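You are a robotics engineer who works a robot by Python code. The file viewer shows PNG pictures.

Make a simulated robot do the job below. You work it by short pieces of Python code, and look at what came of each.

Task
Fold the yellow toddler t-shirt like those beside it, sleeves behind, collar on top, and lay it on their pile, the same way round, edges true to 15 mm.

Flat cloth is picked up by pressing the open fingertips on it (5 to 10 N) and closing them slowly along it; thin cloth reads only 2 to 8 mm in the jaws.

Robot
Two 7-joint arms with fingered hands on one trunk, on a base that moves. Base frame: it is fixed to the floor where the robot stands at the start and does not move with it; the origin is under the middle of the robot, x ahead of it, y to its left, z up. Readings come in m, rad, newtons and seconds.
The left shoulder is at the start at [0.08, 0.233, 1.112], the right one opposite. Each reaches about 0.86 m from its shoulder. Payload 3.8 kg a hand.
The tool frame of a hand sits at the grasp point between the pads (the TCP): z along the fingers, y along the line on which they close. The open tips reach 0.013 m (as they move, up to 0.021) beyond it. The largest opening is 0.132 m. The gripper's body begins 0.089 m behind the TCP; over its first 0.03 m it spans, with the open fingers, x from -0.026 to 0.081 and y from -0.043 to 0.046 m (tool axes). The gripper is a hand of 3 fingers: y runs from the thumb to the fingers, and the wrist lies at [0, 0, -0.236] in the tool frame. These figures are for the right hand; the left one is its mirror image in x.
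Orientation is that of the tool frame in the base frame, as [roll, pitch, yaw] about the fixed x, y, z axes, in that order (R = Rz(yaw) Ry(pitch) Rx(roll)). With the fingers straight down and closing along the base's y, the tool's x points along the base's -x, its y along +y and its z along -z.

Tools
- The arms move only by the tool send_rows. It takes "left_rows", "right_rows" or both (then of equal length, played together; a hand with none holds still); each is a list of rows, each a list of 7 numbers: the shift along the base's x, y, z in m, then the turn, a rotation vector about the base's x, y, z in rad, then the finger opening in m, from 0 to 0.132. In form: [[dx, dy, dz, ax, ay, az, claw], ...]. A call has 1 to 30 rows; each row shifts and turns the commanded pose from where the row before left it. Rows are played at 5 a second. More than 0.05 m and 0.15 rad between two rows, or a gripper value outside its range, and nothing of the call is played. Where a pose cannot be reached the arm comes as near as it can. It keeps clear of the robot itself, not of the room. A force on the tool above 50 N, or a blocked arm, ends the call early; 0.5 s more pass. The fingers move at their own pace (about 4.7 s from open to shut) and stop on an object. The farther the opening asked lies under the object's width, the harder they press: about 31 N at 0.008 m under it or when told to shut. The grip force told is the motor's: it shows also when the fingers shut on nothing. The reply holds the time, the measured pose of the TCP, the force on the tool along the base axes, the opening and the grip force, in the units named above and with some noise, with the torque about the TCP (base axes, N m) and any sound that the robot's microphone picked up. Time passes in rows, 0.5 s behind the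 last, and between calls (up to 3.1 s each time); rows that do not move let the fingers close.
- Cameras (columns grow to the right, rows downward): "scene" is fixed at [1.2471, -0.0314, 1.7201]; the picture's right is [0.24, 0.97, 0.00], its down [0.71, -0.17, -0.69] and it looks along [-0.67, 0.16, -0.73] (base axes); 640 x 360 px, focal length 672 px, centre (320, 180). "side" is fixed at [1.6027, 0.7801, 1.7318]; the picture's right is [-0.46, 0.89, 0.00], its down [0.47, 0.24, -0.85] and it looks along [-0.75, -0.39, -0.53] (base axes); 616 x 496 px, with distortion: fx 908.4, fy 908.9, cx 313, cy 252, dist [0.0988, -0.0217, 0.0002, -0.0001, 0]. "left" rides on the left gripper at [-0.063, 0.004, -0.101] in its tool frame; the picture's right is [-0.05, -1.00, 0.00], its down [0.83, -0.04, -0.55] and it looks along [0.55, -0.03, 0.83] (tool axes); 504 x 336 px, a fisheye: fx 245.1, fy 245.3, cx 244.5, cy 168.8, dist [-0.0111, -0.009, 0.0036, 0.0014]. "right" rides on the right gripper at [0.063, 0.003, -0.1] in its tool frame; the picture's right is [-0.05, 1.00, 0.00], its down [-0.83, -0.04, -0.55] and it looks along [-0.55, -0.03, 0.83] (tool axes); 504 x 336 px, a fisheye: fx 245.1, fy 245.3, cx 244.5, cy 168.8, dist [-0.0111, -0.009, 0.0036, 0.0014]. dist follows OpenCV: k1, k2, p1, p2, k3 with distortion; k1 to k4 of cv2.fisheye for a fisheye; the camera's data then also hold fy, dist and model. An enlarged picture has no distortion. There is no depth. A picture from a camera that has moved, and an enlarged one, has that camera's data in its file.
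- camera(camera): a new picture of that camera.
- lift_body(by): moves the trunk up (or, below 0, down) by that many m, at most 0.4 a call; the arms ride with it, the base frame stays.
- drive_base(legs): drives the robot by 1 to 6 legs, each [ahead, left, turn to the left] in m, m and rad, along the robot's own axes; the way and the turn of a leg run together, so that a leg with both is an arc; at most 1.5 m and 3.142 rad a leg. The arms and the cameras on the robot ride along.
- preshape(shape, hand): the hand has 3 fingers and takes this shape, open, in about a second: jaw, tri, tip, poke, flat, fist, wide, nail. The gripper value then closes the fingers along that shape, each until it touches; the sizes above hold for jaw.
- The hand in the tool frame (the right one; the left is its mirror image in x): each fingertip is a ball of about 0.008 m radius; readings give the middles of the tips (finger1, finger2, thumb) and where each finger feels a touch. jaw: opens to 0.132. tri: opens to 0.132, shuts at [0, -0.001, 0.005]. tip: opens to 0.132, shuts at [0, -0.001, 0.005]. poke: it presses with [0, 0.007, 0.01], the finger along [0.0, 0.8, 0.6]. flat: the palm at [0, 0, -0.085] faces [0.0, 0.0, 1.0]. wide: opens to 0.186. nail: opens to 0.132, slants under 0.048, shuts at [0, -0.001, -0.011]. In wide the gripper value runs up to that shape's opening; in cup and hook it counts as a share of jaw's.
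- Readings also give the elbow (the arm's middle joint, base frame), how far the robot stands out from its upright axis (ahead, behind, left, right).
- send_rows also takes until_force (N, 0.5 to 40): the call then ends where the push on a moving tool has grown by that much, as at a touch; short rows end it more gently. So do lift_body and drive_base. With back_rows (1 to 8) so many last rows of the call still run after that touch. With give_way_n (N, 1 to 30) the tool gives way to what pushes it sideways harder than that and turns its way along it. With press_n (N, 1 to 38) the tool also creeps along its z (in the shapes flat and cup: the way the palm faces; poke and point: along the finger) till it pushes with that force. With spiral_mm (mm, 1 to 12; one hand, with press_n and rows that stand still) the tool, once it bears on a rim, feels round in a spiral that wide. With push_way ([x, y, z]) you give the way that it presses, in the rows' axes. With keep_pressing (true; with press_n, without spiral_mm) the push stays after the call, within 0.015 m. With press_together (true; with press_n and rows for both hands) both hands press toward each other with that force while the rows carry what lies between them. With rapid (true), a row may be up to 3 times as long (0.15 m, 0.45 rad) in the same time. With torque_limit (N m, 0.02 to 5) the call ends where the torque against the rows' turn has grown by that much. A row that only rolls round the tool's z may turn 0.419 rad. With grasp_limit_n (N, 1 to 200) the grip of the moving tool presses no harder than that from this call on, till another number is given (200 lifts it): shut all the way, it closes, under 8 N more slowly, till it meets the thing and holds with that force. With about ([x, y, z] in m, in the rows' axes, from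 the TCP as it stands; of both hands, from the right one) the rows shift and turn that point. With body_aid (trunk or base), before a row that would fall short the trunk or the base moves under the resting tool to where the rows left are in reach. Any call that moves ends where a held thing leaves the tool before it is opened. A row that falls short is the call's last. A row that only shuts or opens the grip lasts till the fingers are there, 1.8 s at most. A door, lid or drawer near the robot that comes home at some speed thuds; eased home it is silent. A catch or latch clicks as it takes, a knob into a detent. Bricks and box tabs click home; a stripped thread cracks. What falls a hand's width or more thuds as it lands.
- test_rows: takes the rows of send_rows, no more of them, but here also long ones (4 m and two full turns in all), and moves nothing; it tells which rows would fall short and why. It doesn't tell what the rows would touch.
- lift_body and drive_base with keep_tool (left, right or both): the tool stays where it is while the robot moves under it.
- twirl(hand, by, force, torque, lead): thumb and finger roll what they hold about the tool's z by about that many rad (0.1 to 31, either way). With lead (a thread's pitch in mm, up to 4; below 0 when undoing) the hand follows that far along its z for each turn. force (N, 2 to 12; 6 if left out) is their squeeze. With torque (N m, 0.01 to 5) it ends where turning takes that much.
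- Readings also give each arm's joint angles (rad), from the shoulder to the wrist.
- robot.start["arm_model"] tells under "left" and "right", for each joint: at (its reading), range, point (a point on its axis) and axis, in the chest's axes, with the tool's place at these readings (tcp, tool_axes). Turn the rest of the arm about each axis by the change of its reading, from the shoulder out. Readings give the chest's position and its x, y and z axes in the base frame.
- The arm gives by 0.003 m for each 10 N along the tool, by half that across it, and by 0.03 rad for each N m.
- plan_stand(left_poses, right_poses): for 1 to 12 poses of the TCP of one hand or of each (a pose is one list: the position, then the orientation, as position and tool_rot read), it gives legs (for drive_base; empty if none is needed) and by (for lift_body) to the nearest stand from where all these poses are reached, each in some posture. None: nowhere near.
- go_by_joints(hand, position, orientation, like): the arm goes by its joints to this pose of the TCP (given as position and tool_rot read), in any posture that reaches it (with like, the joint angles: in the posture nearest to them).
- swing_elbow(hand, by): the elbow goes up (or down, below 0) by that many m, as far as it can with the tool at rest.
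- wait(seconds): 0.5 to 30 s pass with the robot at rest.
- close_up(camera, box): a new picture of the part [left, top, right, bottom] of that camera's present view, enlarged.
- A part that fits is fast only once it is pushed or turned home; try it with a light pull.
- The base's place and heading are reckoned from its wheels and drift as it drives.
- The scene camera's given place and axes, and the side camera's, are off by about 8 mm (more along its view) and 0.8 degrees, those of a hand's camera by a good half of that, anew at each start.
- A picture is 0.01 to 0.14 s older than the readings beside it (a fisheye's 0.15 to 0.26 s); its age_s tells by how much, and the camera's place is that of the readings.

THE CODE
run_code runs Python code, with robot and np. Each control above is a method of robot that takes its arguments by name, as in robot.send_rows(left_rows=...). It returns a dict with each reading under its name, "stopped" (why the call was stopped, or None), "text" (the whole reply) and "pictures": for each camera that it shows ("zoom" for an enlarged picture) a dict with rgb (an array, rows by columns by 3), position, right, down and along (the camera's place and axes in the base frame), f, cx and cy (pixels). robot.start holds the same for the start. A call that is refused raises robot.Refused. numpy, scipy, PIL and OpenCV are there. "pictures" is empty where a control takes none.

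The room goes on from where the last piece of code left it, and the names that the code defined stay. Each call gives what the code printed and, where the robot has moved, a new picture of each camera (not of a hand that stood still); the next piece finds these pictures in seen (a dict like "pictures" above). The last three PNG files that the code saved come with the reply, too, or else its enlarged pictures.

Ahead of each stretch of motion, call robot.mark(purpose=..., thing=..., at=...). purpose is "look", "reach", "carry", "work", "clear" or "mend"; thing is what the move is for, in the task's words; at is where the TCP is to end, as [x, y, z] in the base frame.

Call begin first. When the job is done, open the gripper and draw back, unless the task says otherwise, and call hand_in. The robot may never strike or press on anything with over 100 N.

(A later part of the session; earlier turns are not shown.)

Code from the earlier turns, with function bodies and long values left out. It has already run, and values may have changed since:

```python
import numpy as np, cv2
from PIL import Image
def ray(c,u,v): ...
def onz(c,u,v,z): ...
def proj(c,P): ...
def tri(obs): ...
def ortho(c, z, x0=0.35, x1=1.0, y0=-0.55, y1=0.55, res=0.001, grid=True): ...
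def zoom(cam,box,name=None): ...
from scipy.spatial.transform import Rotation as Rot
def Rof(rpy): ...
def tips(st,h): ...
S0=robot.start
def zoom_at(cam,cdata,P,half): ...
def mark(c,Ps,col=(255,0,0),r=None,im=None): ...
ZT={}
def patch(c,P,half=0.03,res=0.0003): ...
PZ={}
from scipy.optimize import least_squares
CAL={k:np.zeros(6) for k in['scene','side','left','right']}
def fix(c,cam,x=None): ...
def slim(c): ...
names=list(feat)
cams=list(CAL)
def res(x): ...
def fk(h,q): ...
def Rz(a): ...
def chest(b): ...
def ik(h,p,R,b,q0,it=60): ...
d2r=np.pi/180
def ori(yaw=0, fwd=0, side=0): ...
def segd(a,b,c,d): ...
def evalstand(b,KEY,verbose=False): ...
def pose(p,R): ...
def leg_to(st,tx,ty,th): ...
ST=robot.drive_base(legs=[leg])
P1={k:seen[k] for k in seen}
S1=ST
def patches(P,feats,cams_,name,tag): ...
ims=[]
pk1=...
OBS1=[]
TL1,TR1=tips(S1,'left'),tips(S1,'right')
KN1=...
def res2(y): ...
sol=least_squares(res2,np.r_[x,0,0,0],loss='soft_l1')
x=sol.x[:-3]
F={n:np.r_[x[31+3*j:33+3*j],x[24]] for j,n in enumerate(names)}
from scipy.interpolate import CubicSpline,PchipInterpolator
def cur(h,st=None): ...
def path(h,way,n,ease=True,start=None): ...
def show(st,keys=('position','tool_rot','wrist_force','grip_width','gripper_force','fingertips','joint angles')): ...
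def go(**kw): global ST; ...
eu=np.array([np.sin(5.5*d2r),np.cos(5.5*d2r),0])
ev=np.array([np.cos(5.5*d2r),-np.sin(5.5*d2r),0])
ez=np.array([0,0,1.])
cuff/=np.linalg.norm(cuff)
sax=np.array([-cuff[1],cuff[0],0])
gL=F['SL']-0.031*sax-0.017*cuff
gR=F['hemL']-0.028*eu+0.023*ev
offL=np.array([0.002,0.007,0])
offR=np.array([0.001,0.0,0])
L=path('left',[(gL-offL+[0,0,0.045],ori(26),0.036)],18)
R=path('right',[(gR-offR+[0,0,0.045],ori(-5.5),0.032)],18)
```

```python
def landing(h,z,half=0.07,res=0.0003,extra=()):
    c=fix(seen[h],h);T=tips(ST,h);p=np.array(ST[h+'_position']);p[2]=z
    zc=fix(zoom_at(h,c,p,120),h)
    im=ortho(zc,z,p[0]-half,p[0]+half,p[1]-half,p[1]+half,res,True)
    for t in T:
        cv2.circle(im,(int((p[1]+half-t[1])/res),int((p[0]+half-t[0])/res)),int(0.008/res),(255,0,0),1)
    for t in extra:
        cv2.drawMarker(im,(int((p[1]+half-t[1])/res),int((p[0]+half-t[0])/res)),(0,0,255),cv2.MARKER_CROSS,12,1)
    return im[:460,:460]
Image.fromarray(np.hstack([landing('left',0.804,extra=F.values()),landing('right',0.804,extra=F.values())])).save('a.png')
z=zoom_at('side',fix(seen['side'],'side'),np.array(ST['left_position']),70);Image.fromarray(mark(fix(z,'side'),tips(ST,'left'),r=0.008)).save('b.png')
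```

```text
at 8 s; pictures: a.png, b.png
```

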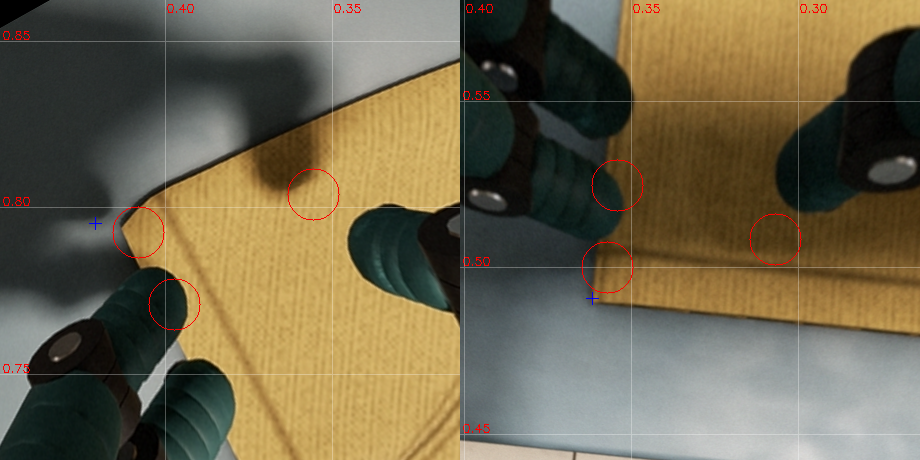

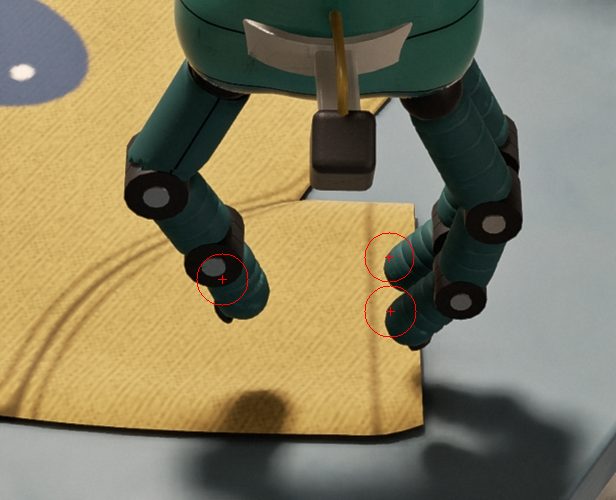

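```python
pl,Rl=cur('left');pr,Rr=cur('right')
L=path('left',[(pl-0.003*sax+[-0.001,0,-0.025],ori(26),0.036)],5);R=path('right',[(pr+[0,-0.002,-0.026],ori(-5.5),0.032)],5)
go(left_rows=L,right_rows=R)
go(left_rows=[[0,0,0,0,0,0,0.036]]*5,right_rows=[[0,0,0,0,0,0,0.032]]*5,press_n=7)
print(ST['text'])
```

```text
t 9.1 stopped None
left position=[0.7927, 0.3763, 0.8239] tool_rot=[3.142, -0.002, -2.688] wrist_force=[-0.1, -0.2, 0.0] grip_width=0.0345 gripper_force=0.1 fingertips=[[-0.0126, 0.0254, 0.0043], [0.0114, 0.0254, 0.0047], [0.0001, -0.0267, 0.0038]] joint angles=[1.96, 1.241, -1.73, 1.532, -1.353, 1.222, -0.108]
right position=[0.5103, 0.3294, 0.8237] tool_rot=[-3.142, 0.005, 3.047] wrist_force=[0.0, 0.0, -0.1] grip_width=0.0302 gripper_force=0.1 fingertips=[[0.0125, 0.0246, 0.0062], [-0.0121, 0.024, 0.0056], [-0.0004, -0.0248, 0.0044]] joint angles=[2.119, 0.211, -1.515, 1.702, 1.616, -1.337, 0.099]
left joints allow a turn about the tool's z of [2.793, -3.142]
right joints allow a turn about the tool's z of [3.491, -2.967]
t 10.6 stopped None
left position=[0.7927, 0.3762, 0.8168] tool_rot=[-3.14, 0.0, -2.686] wrist_force=[-0.3, 0.6, 7.8] grip_width=0.036 gripper_force=0.0 fingertips=[[-0.0126, 0.0254, 0.0043], [0.0114, 0.0254, 0.0047], [0.0001, -0.0267, 0.0038]] joint angles=[1.944, 1.232, -1.73, 1.525, -1.361, 1.21, -0.106]
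right position=[0.5102, 0.3295, 0.8185] tool_rot=[3.14, 0.007, 3.047] wrist_force=[0.9, 0.0, 7.4] grip_width=0.0313 gripper_force=0.1 fingertips=[[0.0114, 0.0232, 0.0047], [-0.0127, 0.0239, 0.0045], [-0.0004, -0.0248, 0.0044]] joint angles=[2.108, 0.209, -1.522, 1.7, 1.604, -1.33, 0.099]
left_mean force [-0.13, 0.13, 4.18]
right_mean force [0.38, -0.07, 4.89]
left joints allow a turn about the tool's z of [2.793, -3.142]
right joints allow a turn about the tool's z of [3.491, -2.967]
time: 10.6
left_position: [0.7927, 0.3762, 0.8168]
left_tool_rot: [-3.14, 0.0, -2.686]
left_wrist_force: [-0.3, 0.6, 7.8]
left_mean force: [-0.13, 0.13, 4.18]
left_ft_torque: [0.07, 0.05, -0.02]
left_grip_width: 0.036
left_gripper_force: 0.0
left_shape: jaw
left_fingertips: [[-0.0126, 0.0254, 0.0043], [0.0114, 0.0254, 0.0047], [0.0001, -0.0267, 0.0038]]
left_joint angles: [1.944, 1.232, -1.73, 1.525, -1.361, 1.21, -0.106]
left_elbow: [0.6202, 0.5988, 1.1522]
right_position: [0.5102, 0.3295, 0.8185]
right_tool_rot: [3.14, 0.007, 3.047]
right_wrist_force: [0.9, 0.0, 7.4]
right_mean force: [0.38, -0.07, 4.89]
right_ft_torque: [0.07, 0.0, 0.0]
right_grip_width: 0.0313
right_gripper_force: 0.1
right_shape: jaw
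right_fingertips: [[0.0114, 0.0232, 0.0047], [-0.0127, 0.0239, 0.0045], [-0.0004, -0.0248, 0.0044]]
right_joint angles: [2.108, 0.209, -1.522, 1.7, 1.604, -1.33, 0.099]
right_elbow: [0.4809, 0.0402, 1.124]
left joints allow a turn about the tool's z of: [2.793, -3.142]
right joints allow a turn about the tool's z of: [3.491, -2.967]
trunk travel left (down, up): [-0.396, 0.085]
robot x, y, heading: [0.1603, 0.2976, -0.351]
stands out: [0.63, 0.28, 0.52, 0.31]
chest position: [0.1942, 0.2823, 1.0973]
chest axes: [[0.856, -0.3147, -0.4102], [0.3452, 0.9385, 0.0003], [0.3849, -0.1418, 0.912]]
at 11 s; pictures: scene, right, left, side
```

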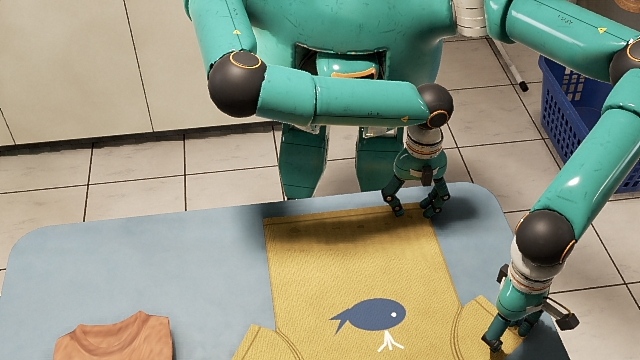

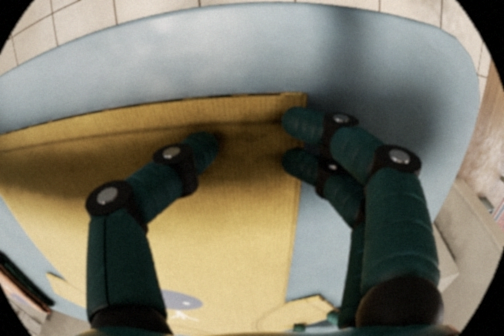

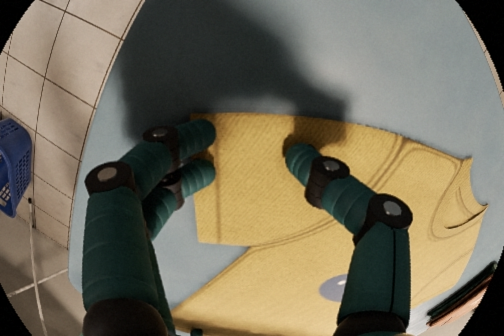

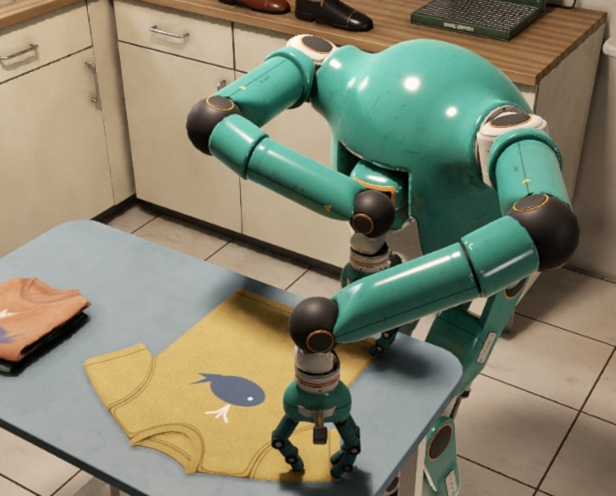

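```python
def closing(g0,n,hold=3,shift=np.zeros(3)):
    return [[*(np.array(shift)/n),0,0,0,float(g)] for g in np.linspace(g0,0,n+1)[1:]]+[[0,0,0,0,0,0,0.0]]*hold
robot.mark(purpose='work',thing='yellow t-shirt: pinch the left sleeve and hem corner',at=[0.793,0.376,0.817])
go(left_rows=closing(0.036,8),right_rows=closing(0.032,8),press_n=7)
def handzoom(name='a.png',half=70):
    ims=[]
    for h in('left','right'):
        c=fix(robot.camera(camera=h)['pictures'][h],h)
        ims.append(zoom_at(h,c,np.array(ST[h+'_position']),half)['rgb'])
    Image.fromarray(np.hstack(ims)).save(name)
handzoom()
```

```text
t 15.3 stopped None
left position=[0.7927, 0.3761, 0.8143] tool_rot=[-3.138, 0.0, -2.688] wrist_force=[-0.9, 0.1, 8.2] grip_width=0.0075 gripper_force=31.5 fingertips=[[-0.0123, 0.0066, 0.0034], [0.0115, 0.007, 0.0029], [0.0001, -0.0059, 0.0008]] joint angles=[1.937, 1.232, -1.728, 1.527, -1.365, 1.204, -0.105]
right position=[0.5104, 0.33, 0.8158] tool_rot=[3.14, 0.009, 3.047] wrist_force=[0.4, -0.5, 8.3] grip_width=0.0064 gripper_force=31.5 fingertips=[[0.0124, 0.0078, 0.0024], [-0.0118, 0.0069, 0.0032], [-0.0002, -0.0045, 0.0008]] joint angles=[2.105, 0.204, -1.525, 1.696, 1.597, -1.328, 0.101]
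left_mean force [-0.34, 0.1, 6.54]
right_mean force [0.47, 0.04, 6.61]
left joints allow a turn about the tool's z of [2.793, -3.142]
right joints allow a turn about the tool's z of [2.967, -2.967]
at 15 s; pictures: scene, right, left, side, a.png
```

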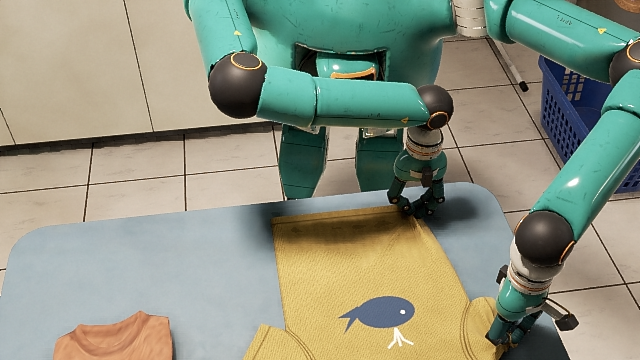

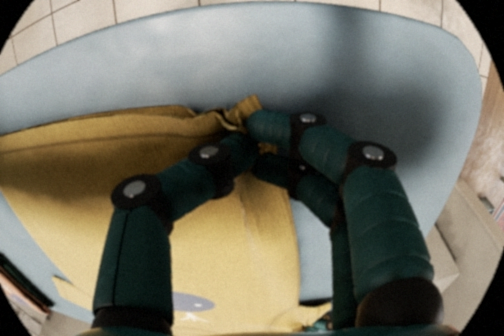

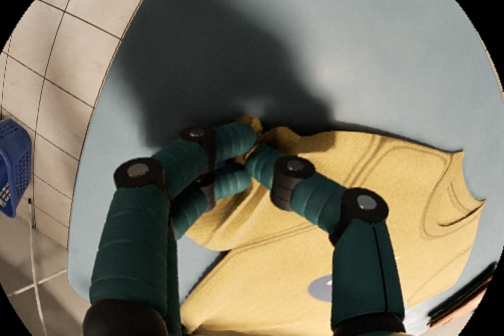

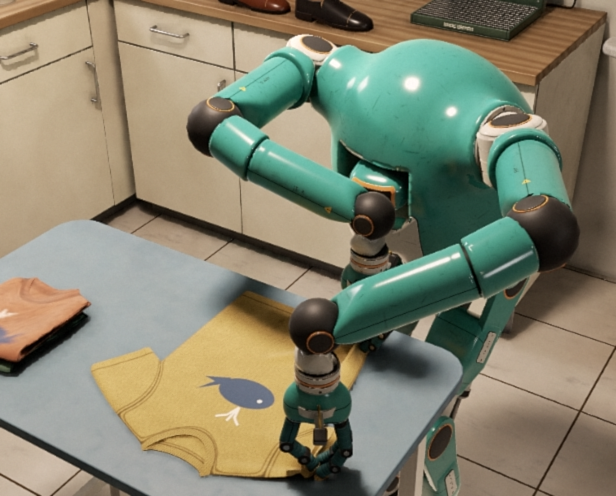

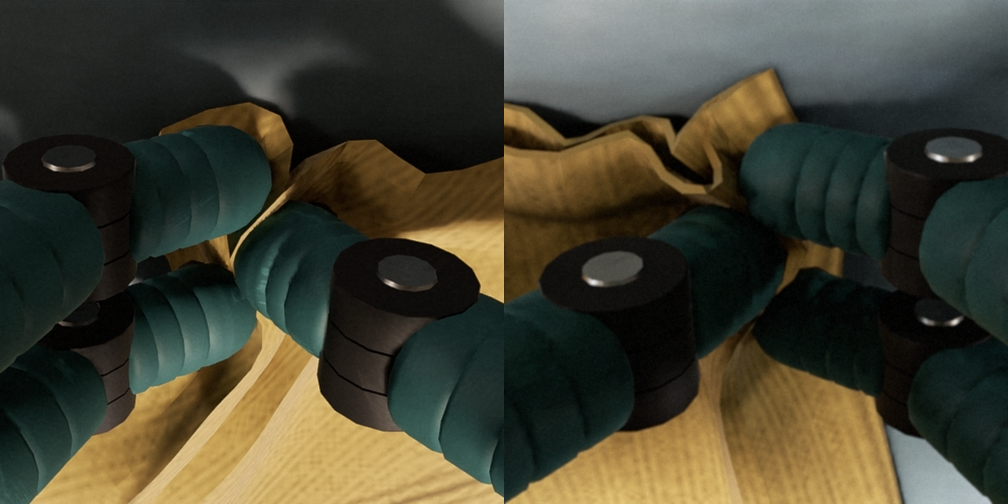

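```python
L=path('left',[((0.794,0.383,0.875),ori(20,10,-2),0),((0.797,0.40,0.97),ori(8,24,-5),0)],12)
R=path('right',[((0.514,0.358,0.848),ori(-5.5,2,6),0),((0.520,0.408,0.903),ori(-5.5,6,15),0)],12)
t=robot.test_rows(left_rows=L,right_rows=R)['text'];print(t)
robot.mark(purpose='work',thing='yellow t-shirt: lift it to turn it over',at=[0.79,0.45,1.27])
if t.startswith('every'):go(left_rows=L,right_rows=R)
```

```text
every row is in reach
left fingertips at the last pose, as now bent (base frame): [[0.808, 0.408, 0.968], [0.786, 0.405, 0.958], [0.798, 0.394, 0.966]]
right fingertips at the last pose, as now bent (base frame): [[0.509, 0.416, 0.897], [0.533, 0.413, 0.9], [0.52, 0.403, 0.898]]
t 18.2 stopped None
left position=[0.7971, 0.4006, 0.9672] tool_rot=[-3.054, 0.416, -2.965] wrist_force=[-0.4, -0.3, -0.1] grip_width=0.007 gripper_force=31.3 fingertips=[[-0.0123, 0.0066, 0.0034], [0.0114, 0.0057, 0.003], [0.0001, -0.0059, 0.0008]] joint angles=[2.217, 1.531, -1.682, 1.955, -1.676, 1.283, -0.134]
right position=[0.5202, 0.4077, 0.9004] tool_rot=[2.878, 0.094, 3.017] wrist_force=[0.0, 0.1, -0.2] grip_width=0.0058 gripper_force=31.1 fingertips=[[0.0121, 0.0058, 0.0026], [-0.0118, 0.0069, 0.0032], [-0.0002, -0.0045, 0.0008]] joint angles=[2.178, 0.197, -1.347, 1.717, 1.545, -1.244, 0.197]
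left joints allow a turn about the tool's z of [2.793, -3.142]
right joints allow a turn about the tool's z of [2.793, -3.142]
at 18 s; pictures: scene, right, left, side
```

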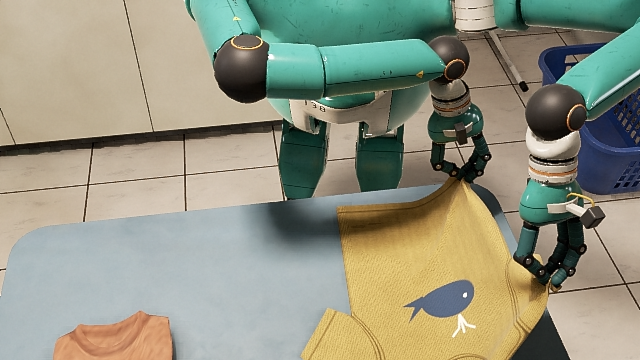

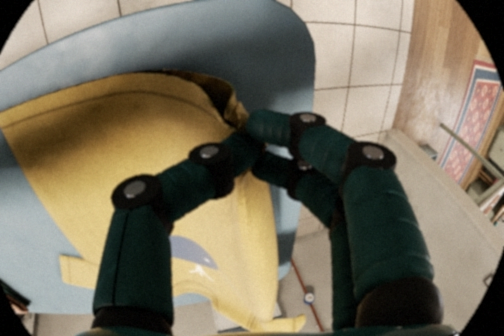

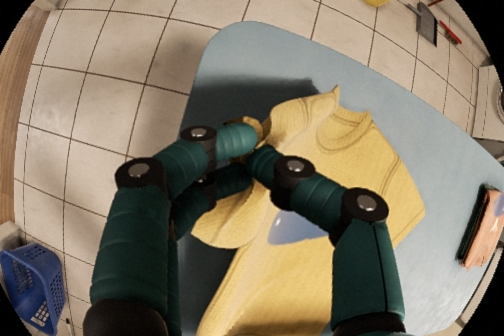

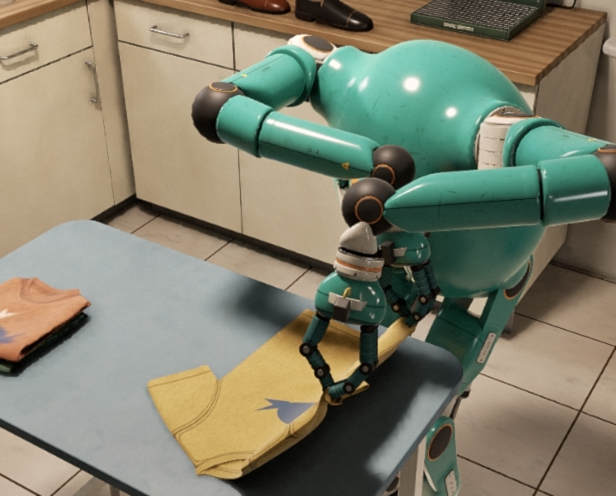

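```python
L=path('left',[((0.797,0.425,1.12),ori(0,35,-8),0),((0.795,0.445,1.275),ori(-5,43,-10),0)],18)
R=path('right',[((0.523,0.450,1.045),ori(-5.5,12,28),0),((0.523,0.474,1.20),ori(-5.5,18,38),0)],18)
t=robot.test_rows(left_rows=L,right_rows=R)['text'];print(t)
if t.startswith('every'):go(left_rows=L,right_rows=R)
```

```text
every row is in reach
left fingertips at the last pose, as now bent (base frame): [[0.806, 0.451, 1.279], [0.788, 0.449, 1.263], [0.794, 0.439, 1.275]]
right fingertips at the last pose, as now bent (base frame): [[0.513, 0.483, 1.198], [0.536, 0.477, 1.204], [0.523, 0.471, 1.196]]
t 22.8 stopped None
left position=[0.795, 0.4456, 1.2743] tool_rot=[-2.902, 0.738, -3.067] wrist_force=[-0.4, -0.2, -0.2] grip_width=0.007 gripper_force=31.3 fingertips=[[-0.0111, 0.0049, 0.0028], [0.0114, 0.0057, 0.003], [0.0001, -0.0059, 0.0008]] joint angles=[2.646, 1.634, -1.41, 1.679, -1.539, 1.602, -0.635]
right position=[0.5233, 0.4738, 1.1989] tool_rot=[2.456, 0.246, 2.849] wrist_force=[0.2, 0.3, -0.6] grip_width=0.0058 gripper_force=30.5 fingertips=[[0.0121, 0.0058, 0.0026], [-0.0123, 0.0064, 0.003], [-0.0002, -0.0045, 0.0008]] joint angles=[2.541, 0.293, -0.941, 1.559, 1.655, -1.272, 0.291]
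left joints allow a turn about the tool's z of [2.269, -3.665]
right joints allow a turn about the tool's z of [2.793, -3.142]
at 23 s; pictures: scene, right, left, side
```

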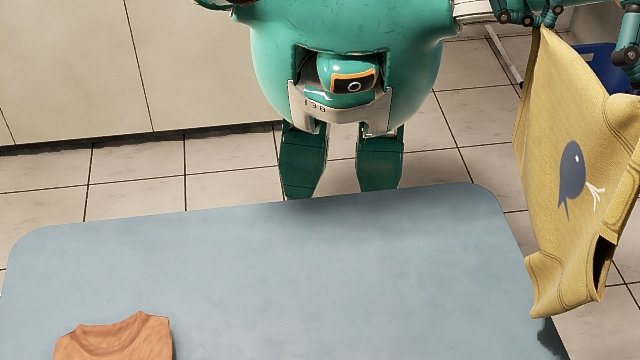

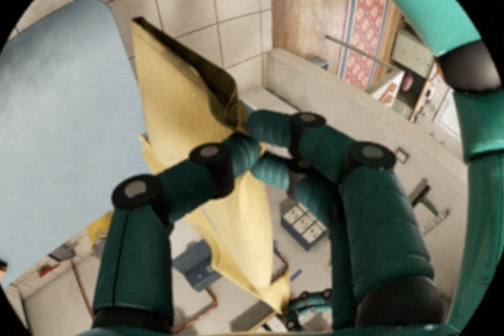

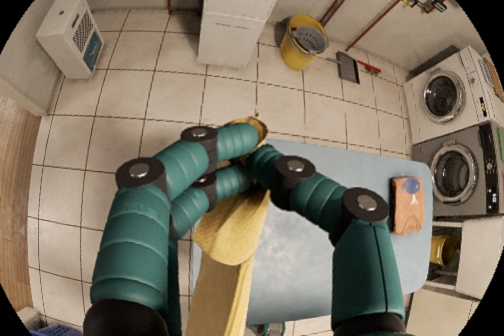

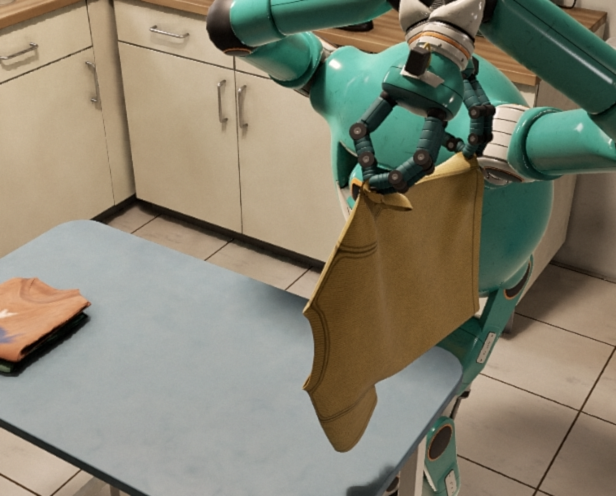

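```python
cs,cd=fix(seen['scene'],'scene'),fix(seen['side'],'side')
print('tip',tri([(cs,535,317),(cd,343,451)]),'T',tri([(cs,526,258),(cd,377,398)]),'neck lo',tri([(cs,600,300),(cd,305,388)]),'hem',tri([(cs,513,145),(cd,479,314)]))
zoom('side',[290,130,520,315],'a.png');zoom('scene',[440,170,640,350],'b.png');zoom('side',[270,330,450,475],'c.png')
```

```text
tip (array([0.7933, 0.4211, 0.8541]), [0.0013, 0.0013]) T (array([0.7134, 0.4361, 0.892 ]), [0.0001, 0.0001]) neck lo (array([0.8882, 0.4135, 1.0364]), [0.0002, 0.0002]) hem (array([0.497 , 0.5106, 0.9195]), [0.0007, 0.0007])
at 23 s; pictures: a.png, b.png, c.png
```

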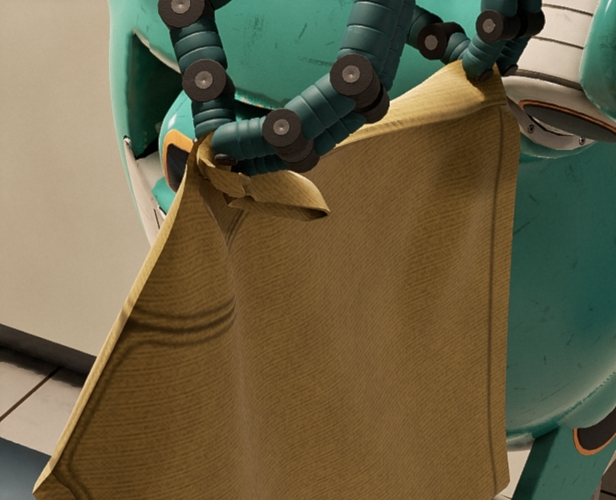

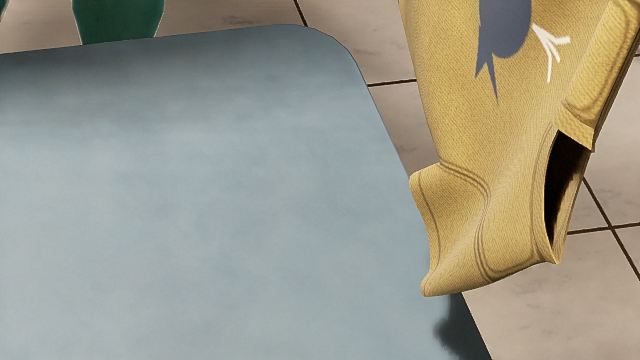

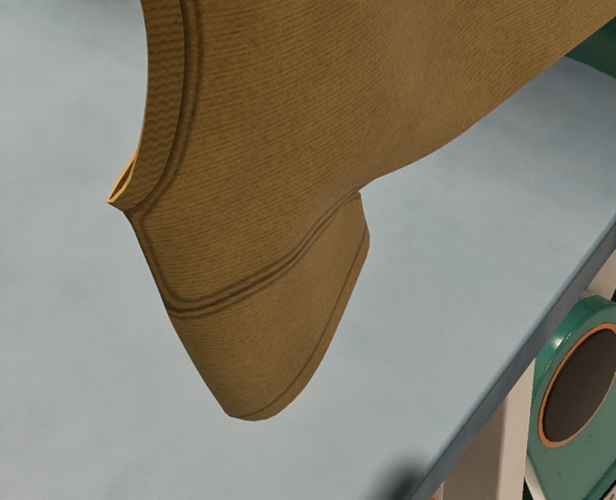

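```python
pl,_=cur('left');pr,_=cur('right')
def W(p0,du,dz):return p0+du*eu+dz*ez
top_l,top_r=pl.copy(),pr.copy()
L=path('left',[(W(pl,-0.012,-0.036),ori(-5,42,-10),0,0.24),(W(pl,-0.06,-0.063),ori(-5,41,-11),0,0.56),(W(pl,-0.13,-0.10),ori(-5,39,-13),0,1)],16)
R=path('right',[(W(pr,-0.012,-0.036),ori(-5.5,17,36),0,0.24),(W(pr,-0.06,-0.063),ori(-5.5,15,32),0,0.56),(W(pr,-0.13,-0.10),ori(-5.5,12,26),0,1)],16)
t=robot.test_rows(left_rows=L,right_rows=R)['text'];print(t)
robot.mark(purpose='work',thing='yellow t-shirt: lay it face down',at=[0.76,0.06,0.945])
if t.startswith('every'):go(left_rows=L,right_rows=R)
zoom('side',[230,330,430,490],'a.png')
```

```text
every row is in reach
left fingertips at the last pose, as now bent (base frame): [[0.794, 0.321, 1.178], [0.775, 0.32, 1.163], [0.782, 0.31, 1.175]]
right fingertips at the last pose, as now bent (base frame): [[0.5, 0.353, 1.097], [0.523, 0.349, 1.101], [0.51, 0.341, 1.096]]
t 26.9 stopped None
left position=[0.7821, 0.3161, 1.174] tool_rot=[-2.856, 0.665, -3.049] wrist_force=[-0.4, -0.2, -0.2] grip_width=0.007 gripper_force=31.7 fingertips=[[-0.0111, 0.0049, 0.0028], [0.0114, 0.0057, 0.003], [0.0001, -0.0052, 0.0009]] joint angles=[2.508, 1.45, -1.475, 1.874, -1.595, 1.415, -0.237]
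right position=[0.5103, 0.3446, 1.0993] tool_rot=[2.681, 0.192, 2.946] wrist_force=[0.1, 0.2, -0.2] grip_width=0.0058 gripper_force=31.3 fingertips=[[0.0121, 0.0058, 0.0026], [-0.0123, 0.0064, 0.003], [-0.0002, -0.0045, 0.0008]] joint angles=[2.313, 0.541, -0.986, 1.915, 1.744, -1.381, 0.22]
left joints allow a turn about the tool's z of [2.618, -3.142]
right joints allow a turn about the tool's z of [3.142, -3.142]
at 27 s; pictures: scene, right, left, side, a.png
```

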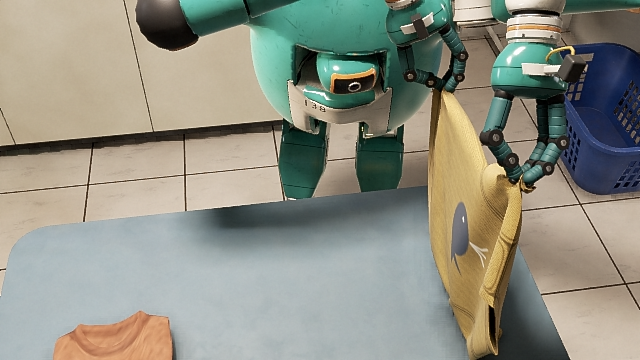

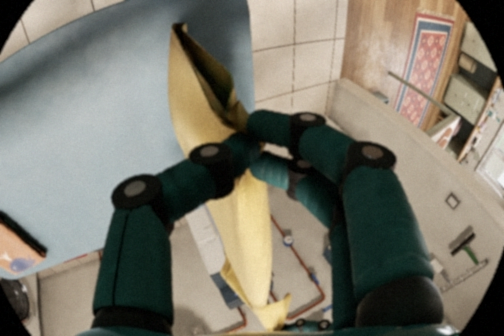

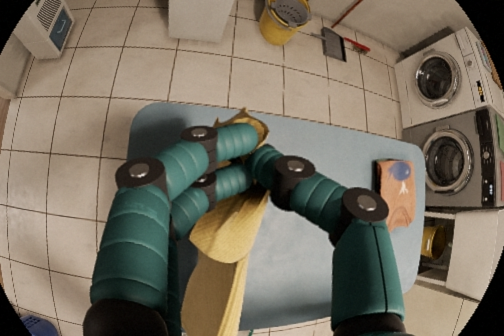

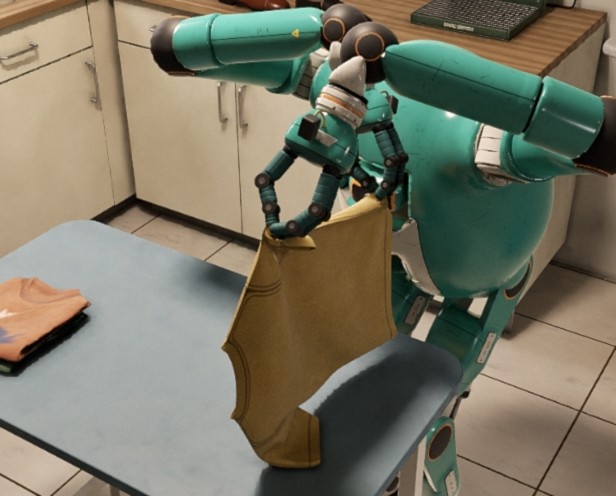

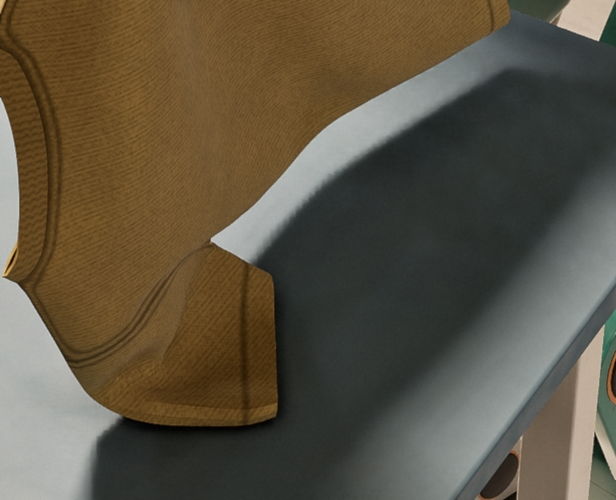

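```python
print(onz(fix(seen['side'],'side'),319,465,0.804))
pl,_=cur('left');pr,_=cur('right')
L=path('left',[(W(pl,-0.06,-0.036),ori(-5,38,-15),0,0.22),(W(pl,-0.16,-0.125),ori(-5,35,-18),0,0.62),(W(pl,-0.25,-0.225),ori(-3,32,-18),0,1)],22)
R=path('right',[(W(pr,-0.06,-0.036),ori(-5.5,9,21),0,0.22),(W(pr,-0.16,-0.125),ori(-5.5,4,10),0,0.62),(W(pr,-0.25,-0.225),ori(-5.5,0,0),0,1)],22)
t=robot.test_rows(left_rows=L,right_rows=R)['text'];print(t)
if t.startswith('every'):go(left_rows=L,right_rows=R)
def maps(name='a.png',z=0.804,box=(0.40,0.95,-0.10,0.50),cams=('side','scene'),res=0.0008):
    ims=[]
    for cam in cams:
        c=fix(robot.camera(camera=cam)['pictures'][cam],cam)
        if cam in('side','scene'):
            uv=proj(c,np.array([[a,b,z] for a in box[:2] for b in box[2:]]));H,W_=c['rgb'].shape[:2]
            l,t=np.maximum(uv.min(0),0);r,b=np.minimum(uv.max(0),[W_,H]);c=fix(zoom(cam,[l,t,r,b]),cam)
        ims.append(ortho(c,z,*box,res))
    Image.fromarray(np.hstack(ims)).save(name)
maps()
```

```text
[0.7847 0.3821 0.804 ]
every row is in reach
left fingertips at the last pose, as now bent (base frame): [[0.77, 0.072, 0.951], [0.749, 0.07, 0.939], [0.758, 0.062, 0.95]]
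right fingertips at the last pose, as now bent (base frame): [[0.475, 0.102, 0.871], [0.499, 0.1, 0.871], [0.486, 0.091, 0.873]]
t 32.5 stopped None
left position=[0.758, 0.0671, 0.9492] tool_rot=[-2.772, 0.522, -3.007] wrist_force=[-0.5, -0.2, 0.0] grip_width=0.007 gripper_force=31.3 fingertips=[[-0.0111, 0.0049, 0.0028], [0.0114, 0.0057, 0.003], [0.0001, -0.0052, 0.0009]] joint angles=[2.19, 0.745, -1.6, 1.606, -1.915, 1.131, 0.298]
right position=[0.487, 0.0952, 0.8736] tool_rot=[3.136, -0.005, 3.047] wrist_force=[0.4, 0.0, 0.1] grip_width=0.0055 gripper_force=30.0 fingertips=[[0.0121, 0.0058, 0.0026], [-0.0117, 0.0071, 0.0033], [-0.0005, -0.0034, 0.0]] joint angles=[1.862, 0.949, -1.278, 2.199, 1.611, -1.525, -0.168]
left joints allow a turn about the tool's z of [3.316, -3.316]
right joints allow a turn about the tool's z of [3.142, -2.793]
at 33 s; pictures: scene, right, left, side, a.png
```

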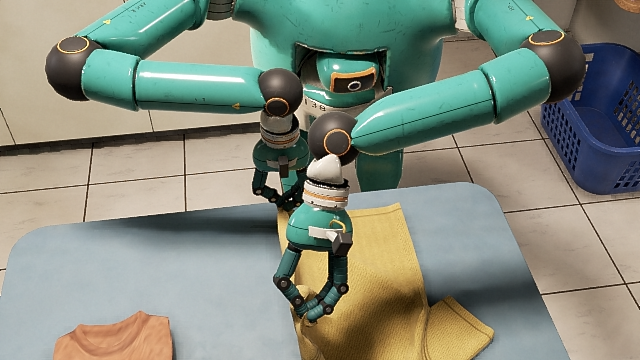

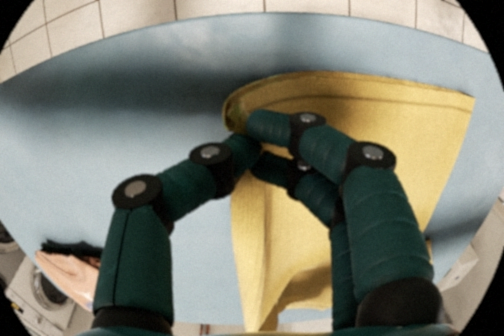

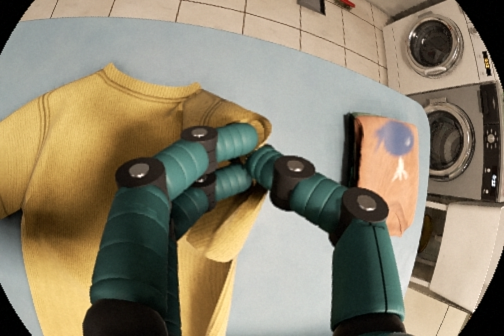

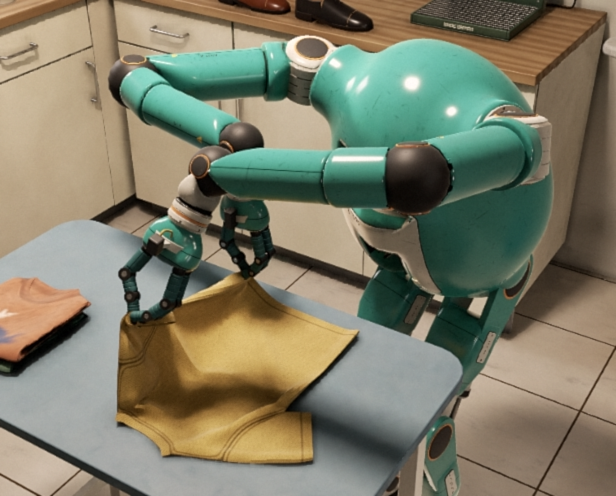

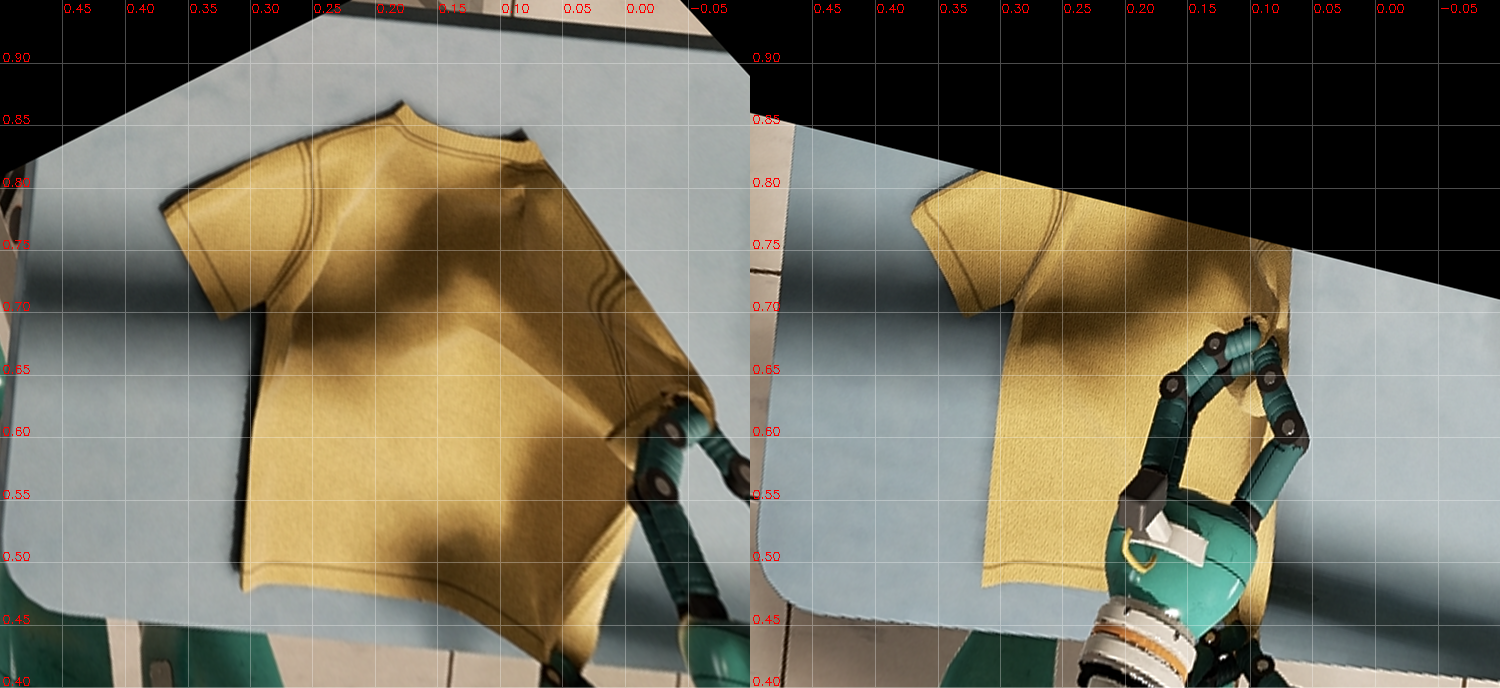

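```python
L=path('left',[((0.763,0.052,0.905),ori(3,26,-12),0,0.33),((0.770,0.088,0.862),ori(16,13,-4),0,0.68),((0.775,0.129,0.832),ori(25,0,0),0,1)],16)
R=path('right',[((0.4845,0.083,0.855),ori(-5.5,0,0),0,0.33),((0.4835,0.081,0.840),ori(-5.5,0,0),0,0.68),((0.484,0.084,0.831),ori(-5.5,0,0),0,1)],16)
t=robot.test_rows(left_rows=L,right_rows=R)['text'];print(t)
robot.mark(purpose='work',thing='yellow t-shirt: fold the first side and sleeve behind',at=[0.775,0.13,0.826])
if t.startswith('every'):go(left_rows=L,right_rows=R)
maps()
zoom('side',[100,250,330,480],'b.png')
handzoom('c.png',110)
```

```text
every row is in reach
left fingertips at the last pose, as now bent (base frame): [[0.784, 0.138, 0.829], [0.762, 0.129, 0.829], [0.777, 0.124, 0.831]]
right fingertips at the last pose, as now bent (base frame): [[0.472, 0.091, 0.829], [0.496, 0.09, 0.829], [0.483, 0.08, 0.832]]
t 36.5 stopped None
left position=[0.7753, 0.1287, 0.8327] tool_rot=[3.138, 0.002, -2.707] wrist_force=[-0.9, -0.4, 0.1] grip_width=0.007 gripper_force=30.7 fingertips=[[-0.0111, 0.0049, 0.0028], [0.0114, 0.0057, 0.003], [-0.0002, -0.0048, 0.0]] joint angles=[1.969, 0.545, -1.508, 0.925, -1.422, 1.422, 0.007]
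right position=[0.4836, 0.0841, 0.8315] tool_rot=[-3.138, 0.002, 3.048] wrist_force=[0.3, 0.0, 0.2] grip_width=0.0055 gripper_force=31.4 fingertips=[[0.0121, 0.0058, 0.0026], [-0.0117, 0.0071, 0.0033], [-0.0005, -0.0034, 0.0]] joint angles=[1.778, 0.956, -1.333, 2.213, 1.489, -1.485, -0.175]
left joints allow a turn about the tool's z of [2.967, -2.967]
right joints allow a turn about the tool's z of [3.142, -2.793]
at 37 s; pictures: scene, right, left, side, a.png, b.png, c.png
```

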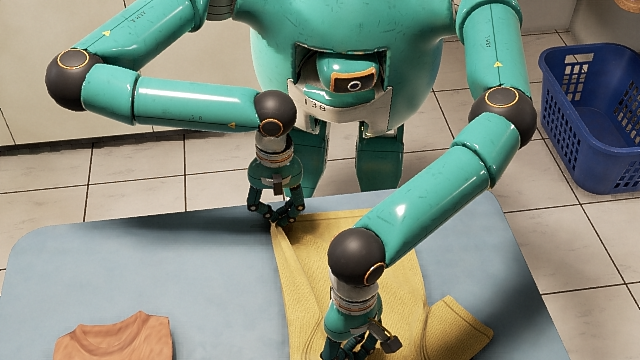

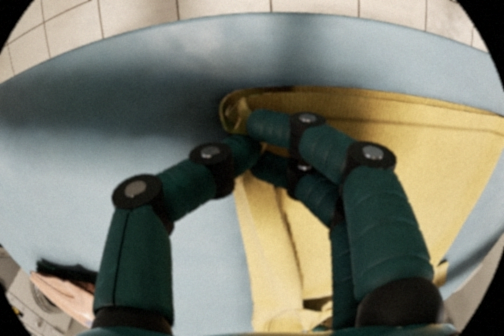

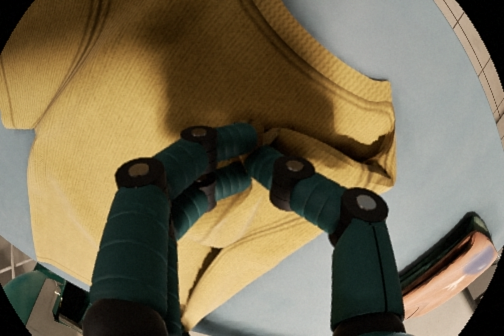

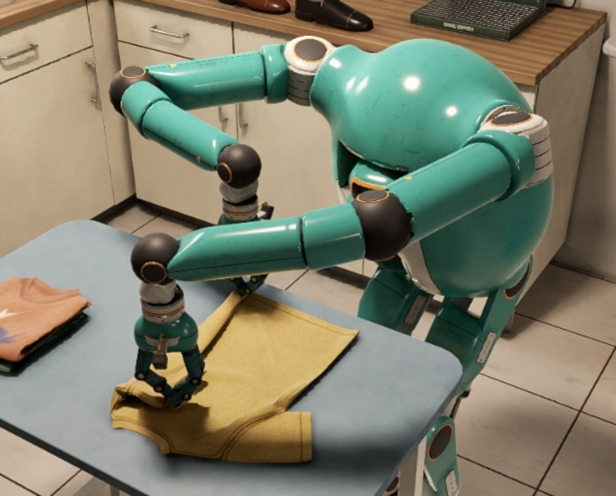

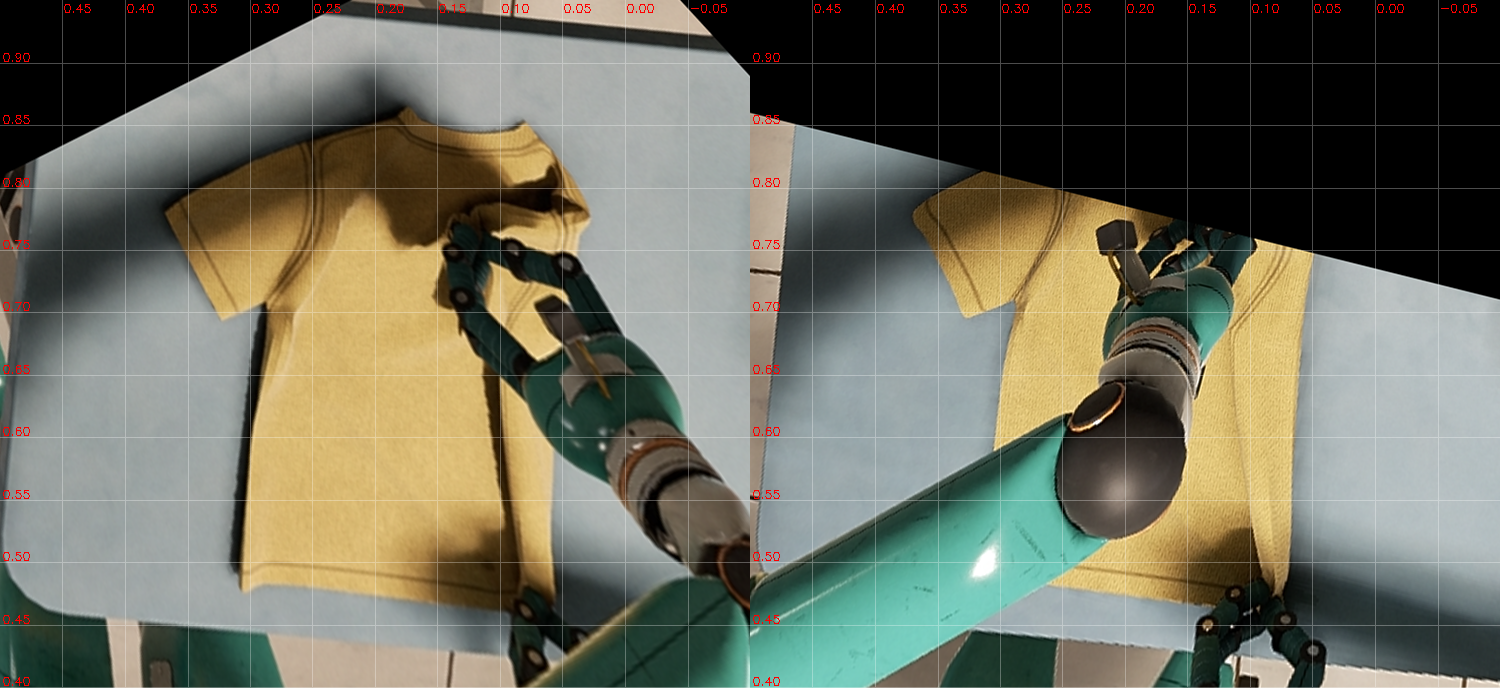

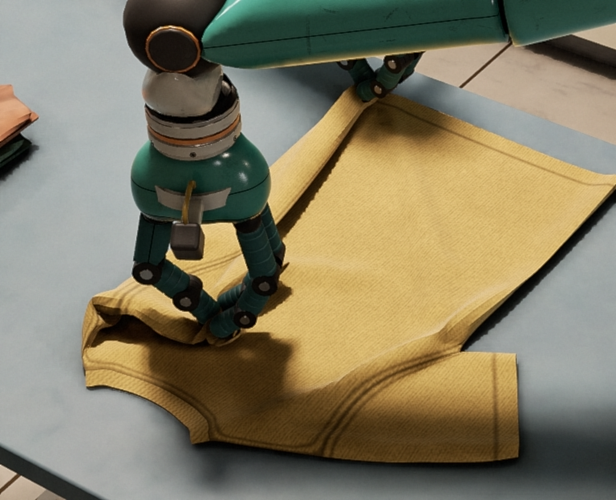

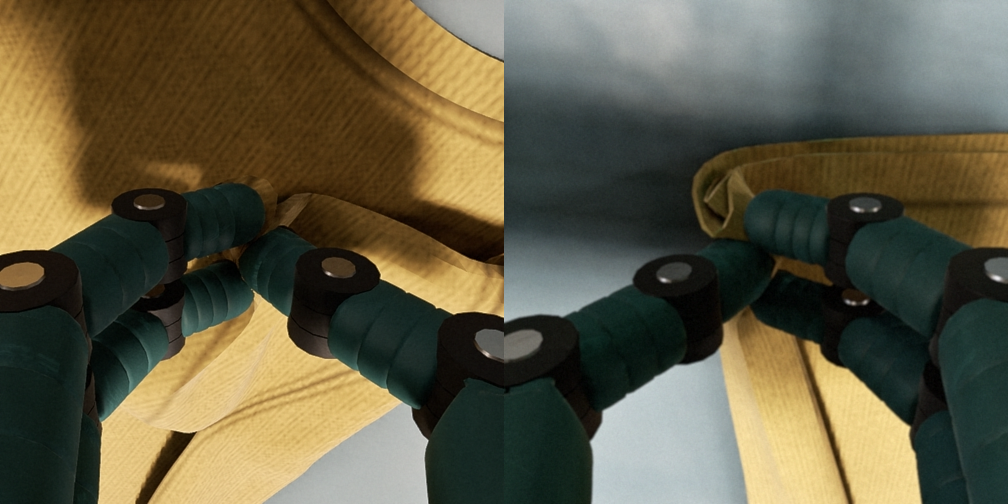

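```python
za=fix(zoom('side',[95,365,215,460],'a.png'),'side')
zb=fix(zoom('left',[260,40,430,230],'b.png'),'left')
cl=fix(seen['left'],'left');cr=fix(seen['right'],'right')
Image.fromarray(np.hstack([ortho(cl,0.806,0.40,0.95,-0.05,0.45,0.0008),ortho(cr,0.806,0.40,0.95,-0.05,0.45,0.0008)])).save('c.png')
```

```text
at 37 s; pictures: a.png, b.png, c.png
```

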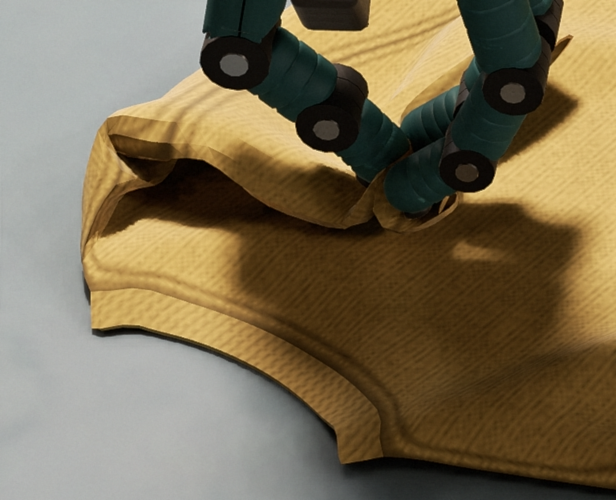

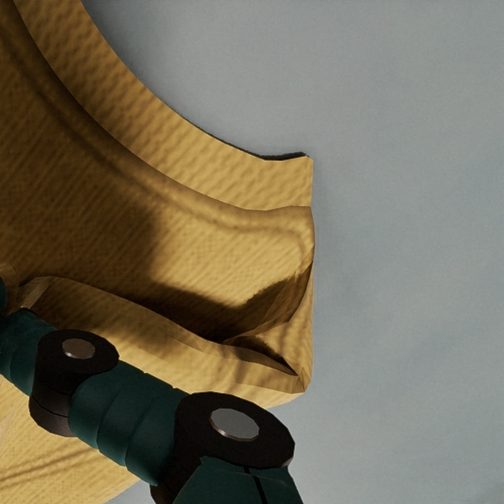

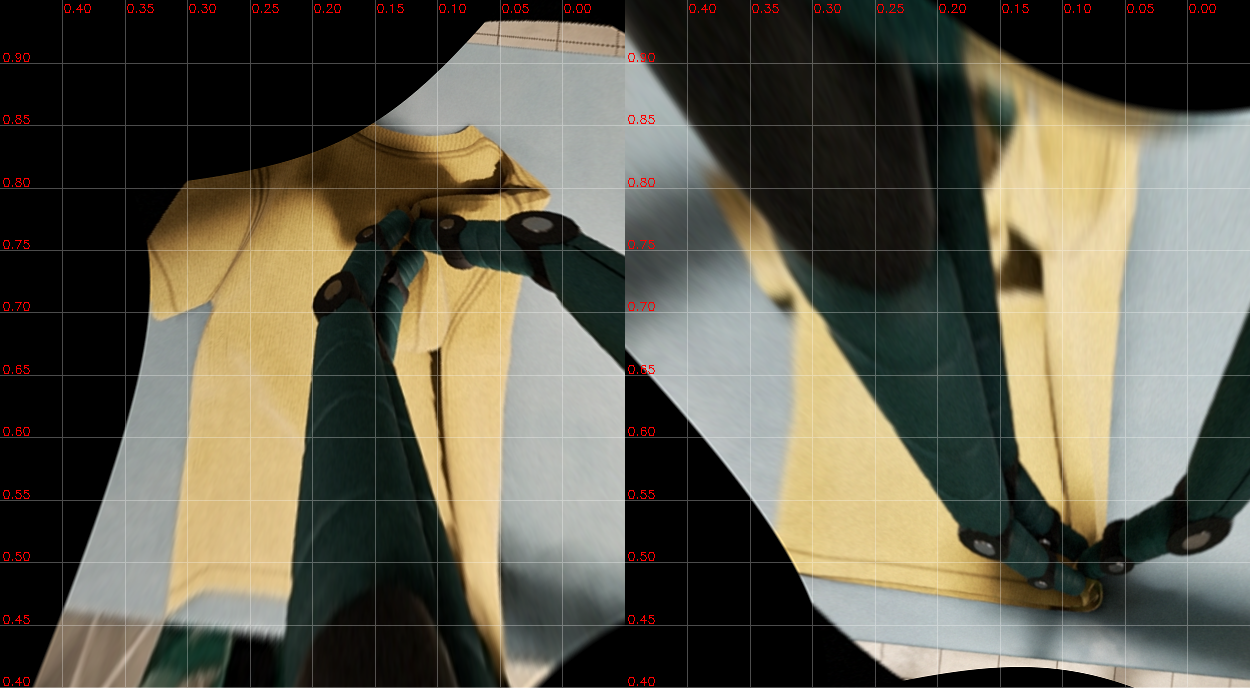

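```python
print('loop top',tri([(za,110,118),(zb,303,388)]),'neck',tri([(za,93,329),(zb,312,157)]))
pl,_=cur('left');pr,_=cur('right')
pl2=pl+0.012*eu+0.008*ev+[0,0,-0.008];pr2=pr+0.010*eu+[0,0,-0.006]
L=path('left',[(pl2,ori(24),0)],5);R=path('right',[(pr2,ori(-5.5),0)],5)
go(left_rows=L,right_rows=R)
maps();zoom('side',[100,250,330,480],'b.png')
```

```text
loop top (array([0.8062, 0.0547, 0.8399]), [0.0027, 0.0027]) neck (array([0.8505, 0.0747, 0.8026]), [0.0035, 0.0035])
t 38.0 stopped None
left position=[0.7847, 0.1397, 0.8241] tool_rot=[3.14, 0.0, -2.723] wrist_force=[-1.5, -0.7, 0.2] grip_width=0.007 gripper_force=31.1 fingertips=[[-0.0111, 0.0049, 0.0028], [0.0114, 0.0057, 0.003], [-0.0002, -0.0048, 0.0]] joint angles=[1.95, 0.56, -1.51, 0.915, -1.426, 1.41, -0.038]
right position=[0.4853, 0.0947, 0.8258] tool_rot=[-3.138, 0.002, 3.046] wrist_force=[0.8, -0.1, 0.1] grip_width=0.0055 gripper_force=31.0 fingertips=[[0.0121, 0.0058, 0.0026], [-0.0117, 0.0071, 0.0033], [-0.0005, -0.0034, 0.0]] joint angles=[1.777, 0.918, -1.342, 2.199, 1.473, -1.485, -0.152]
left joints allow a turn about the tool's z of [2.967, -2.967]
right joints allow a turn about the tool's z of [3.142, -2.793]
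at 38 s; pictures: scene, right, left, side, a.png, b.png
```

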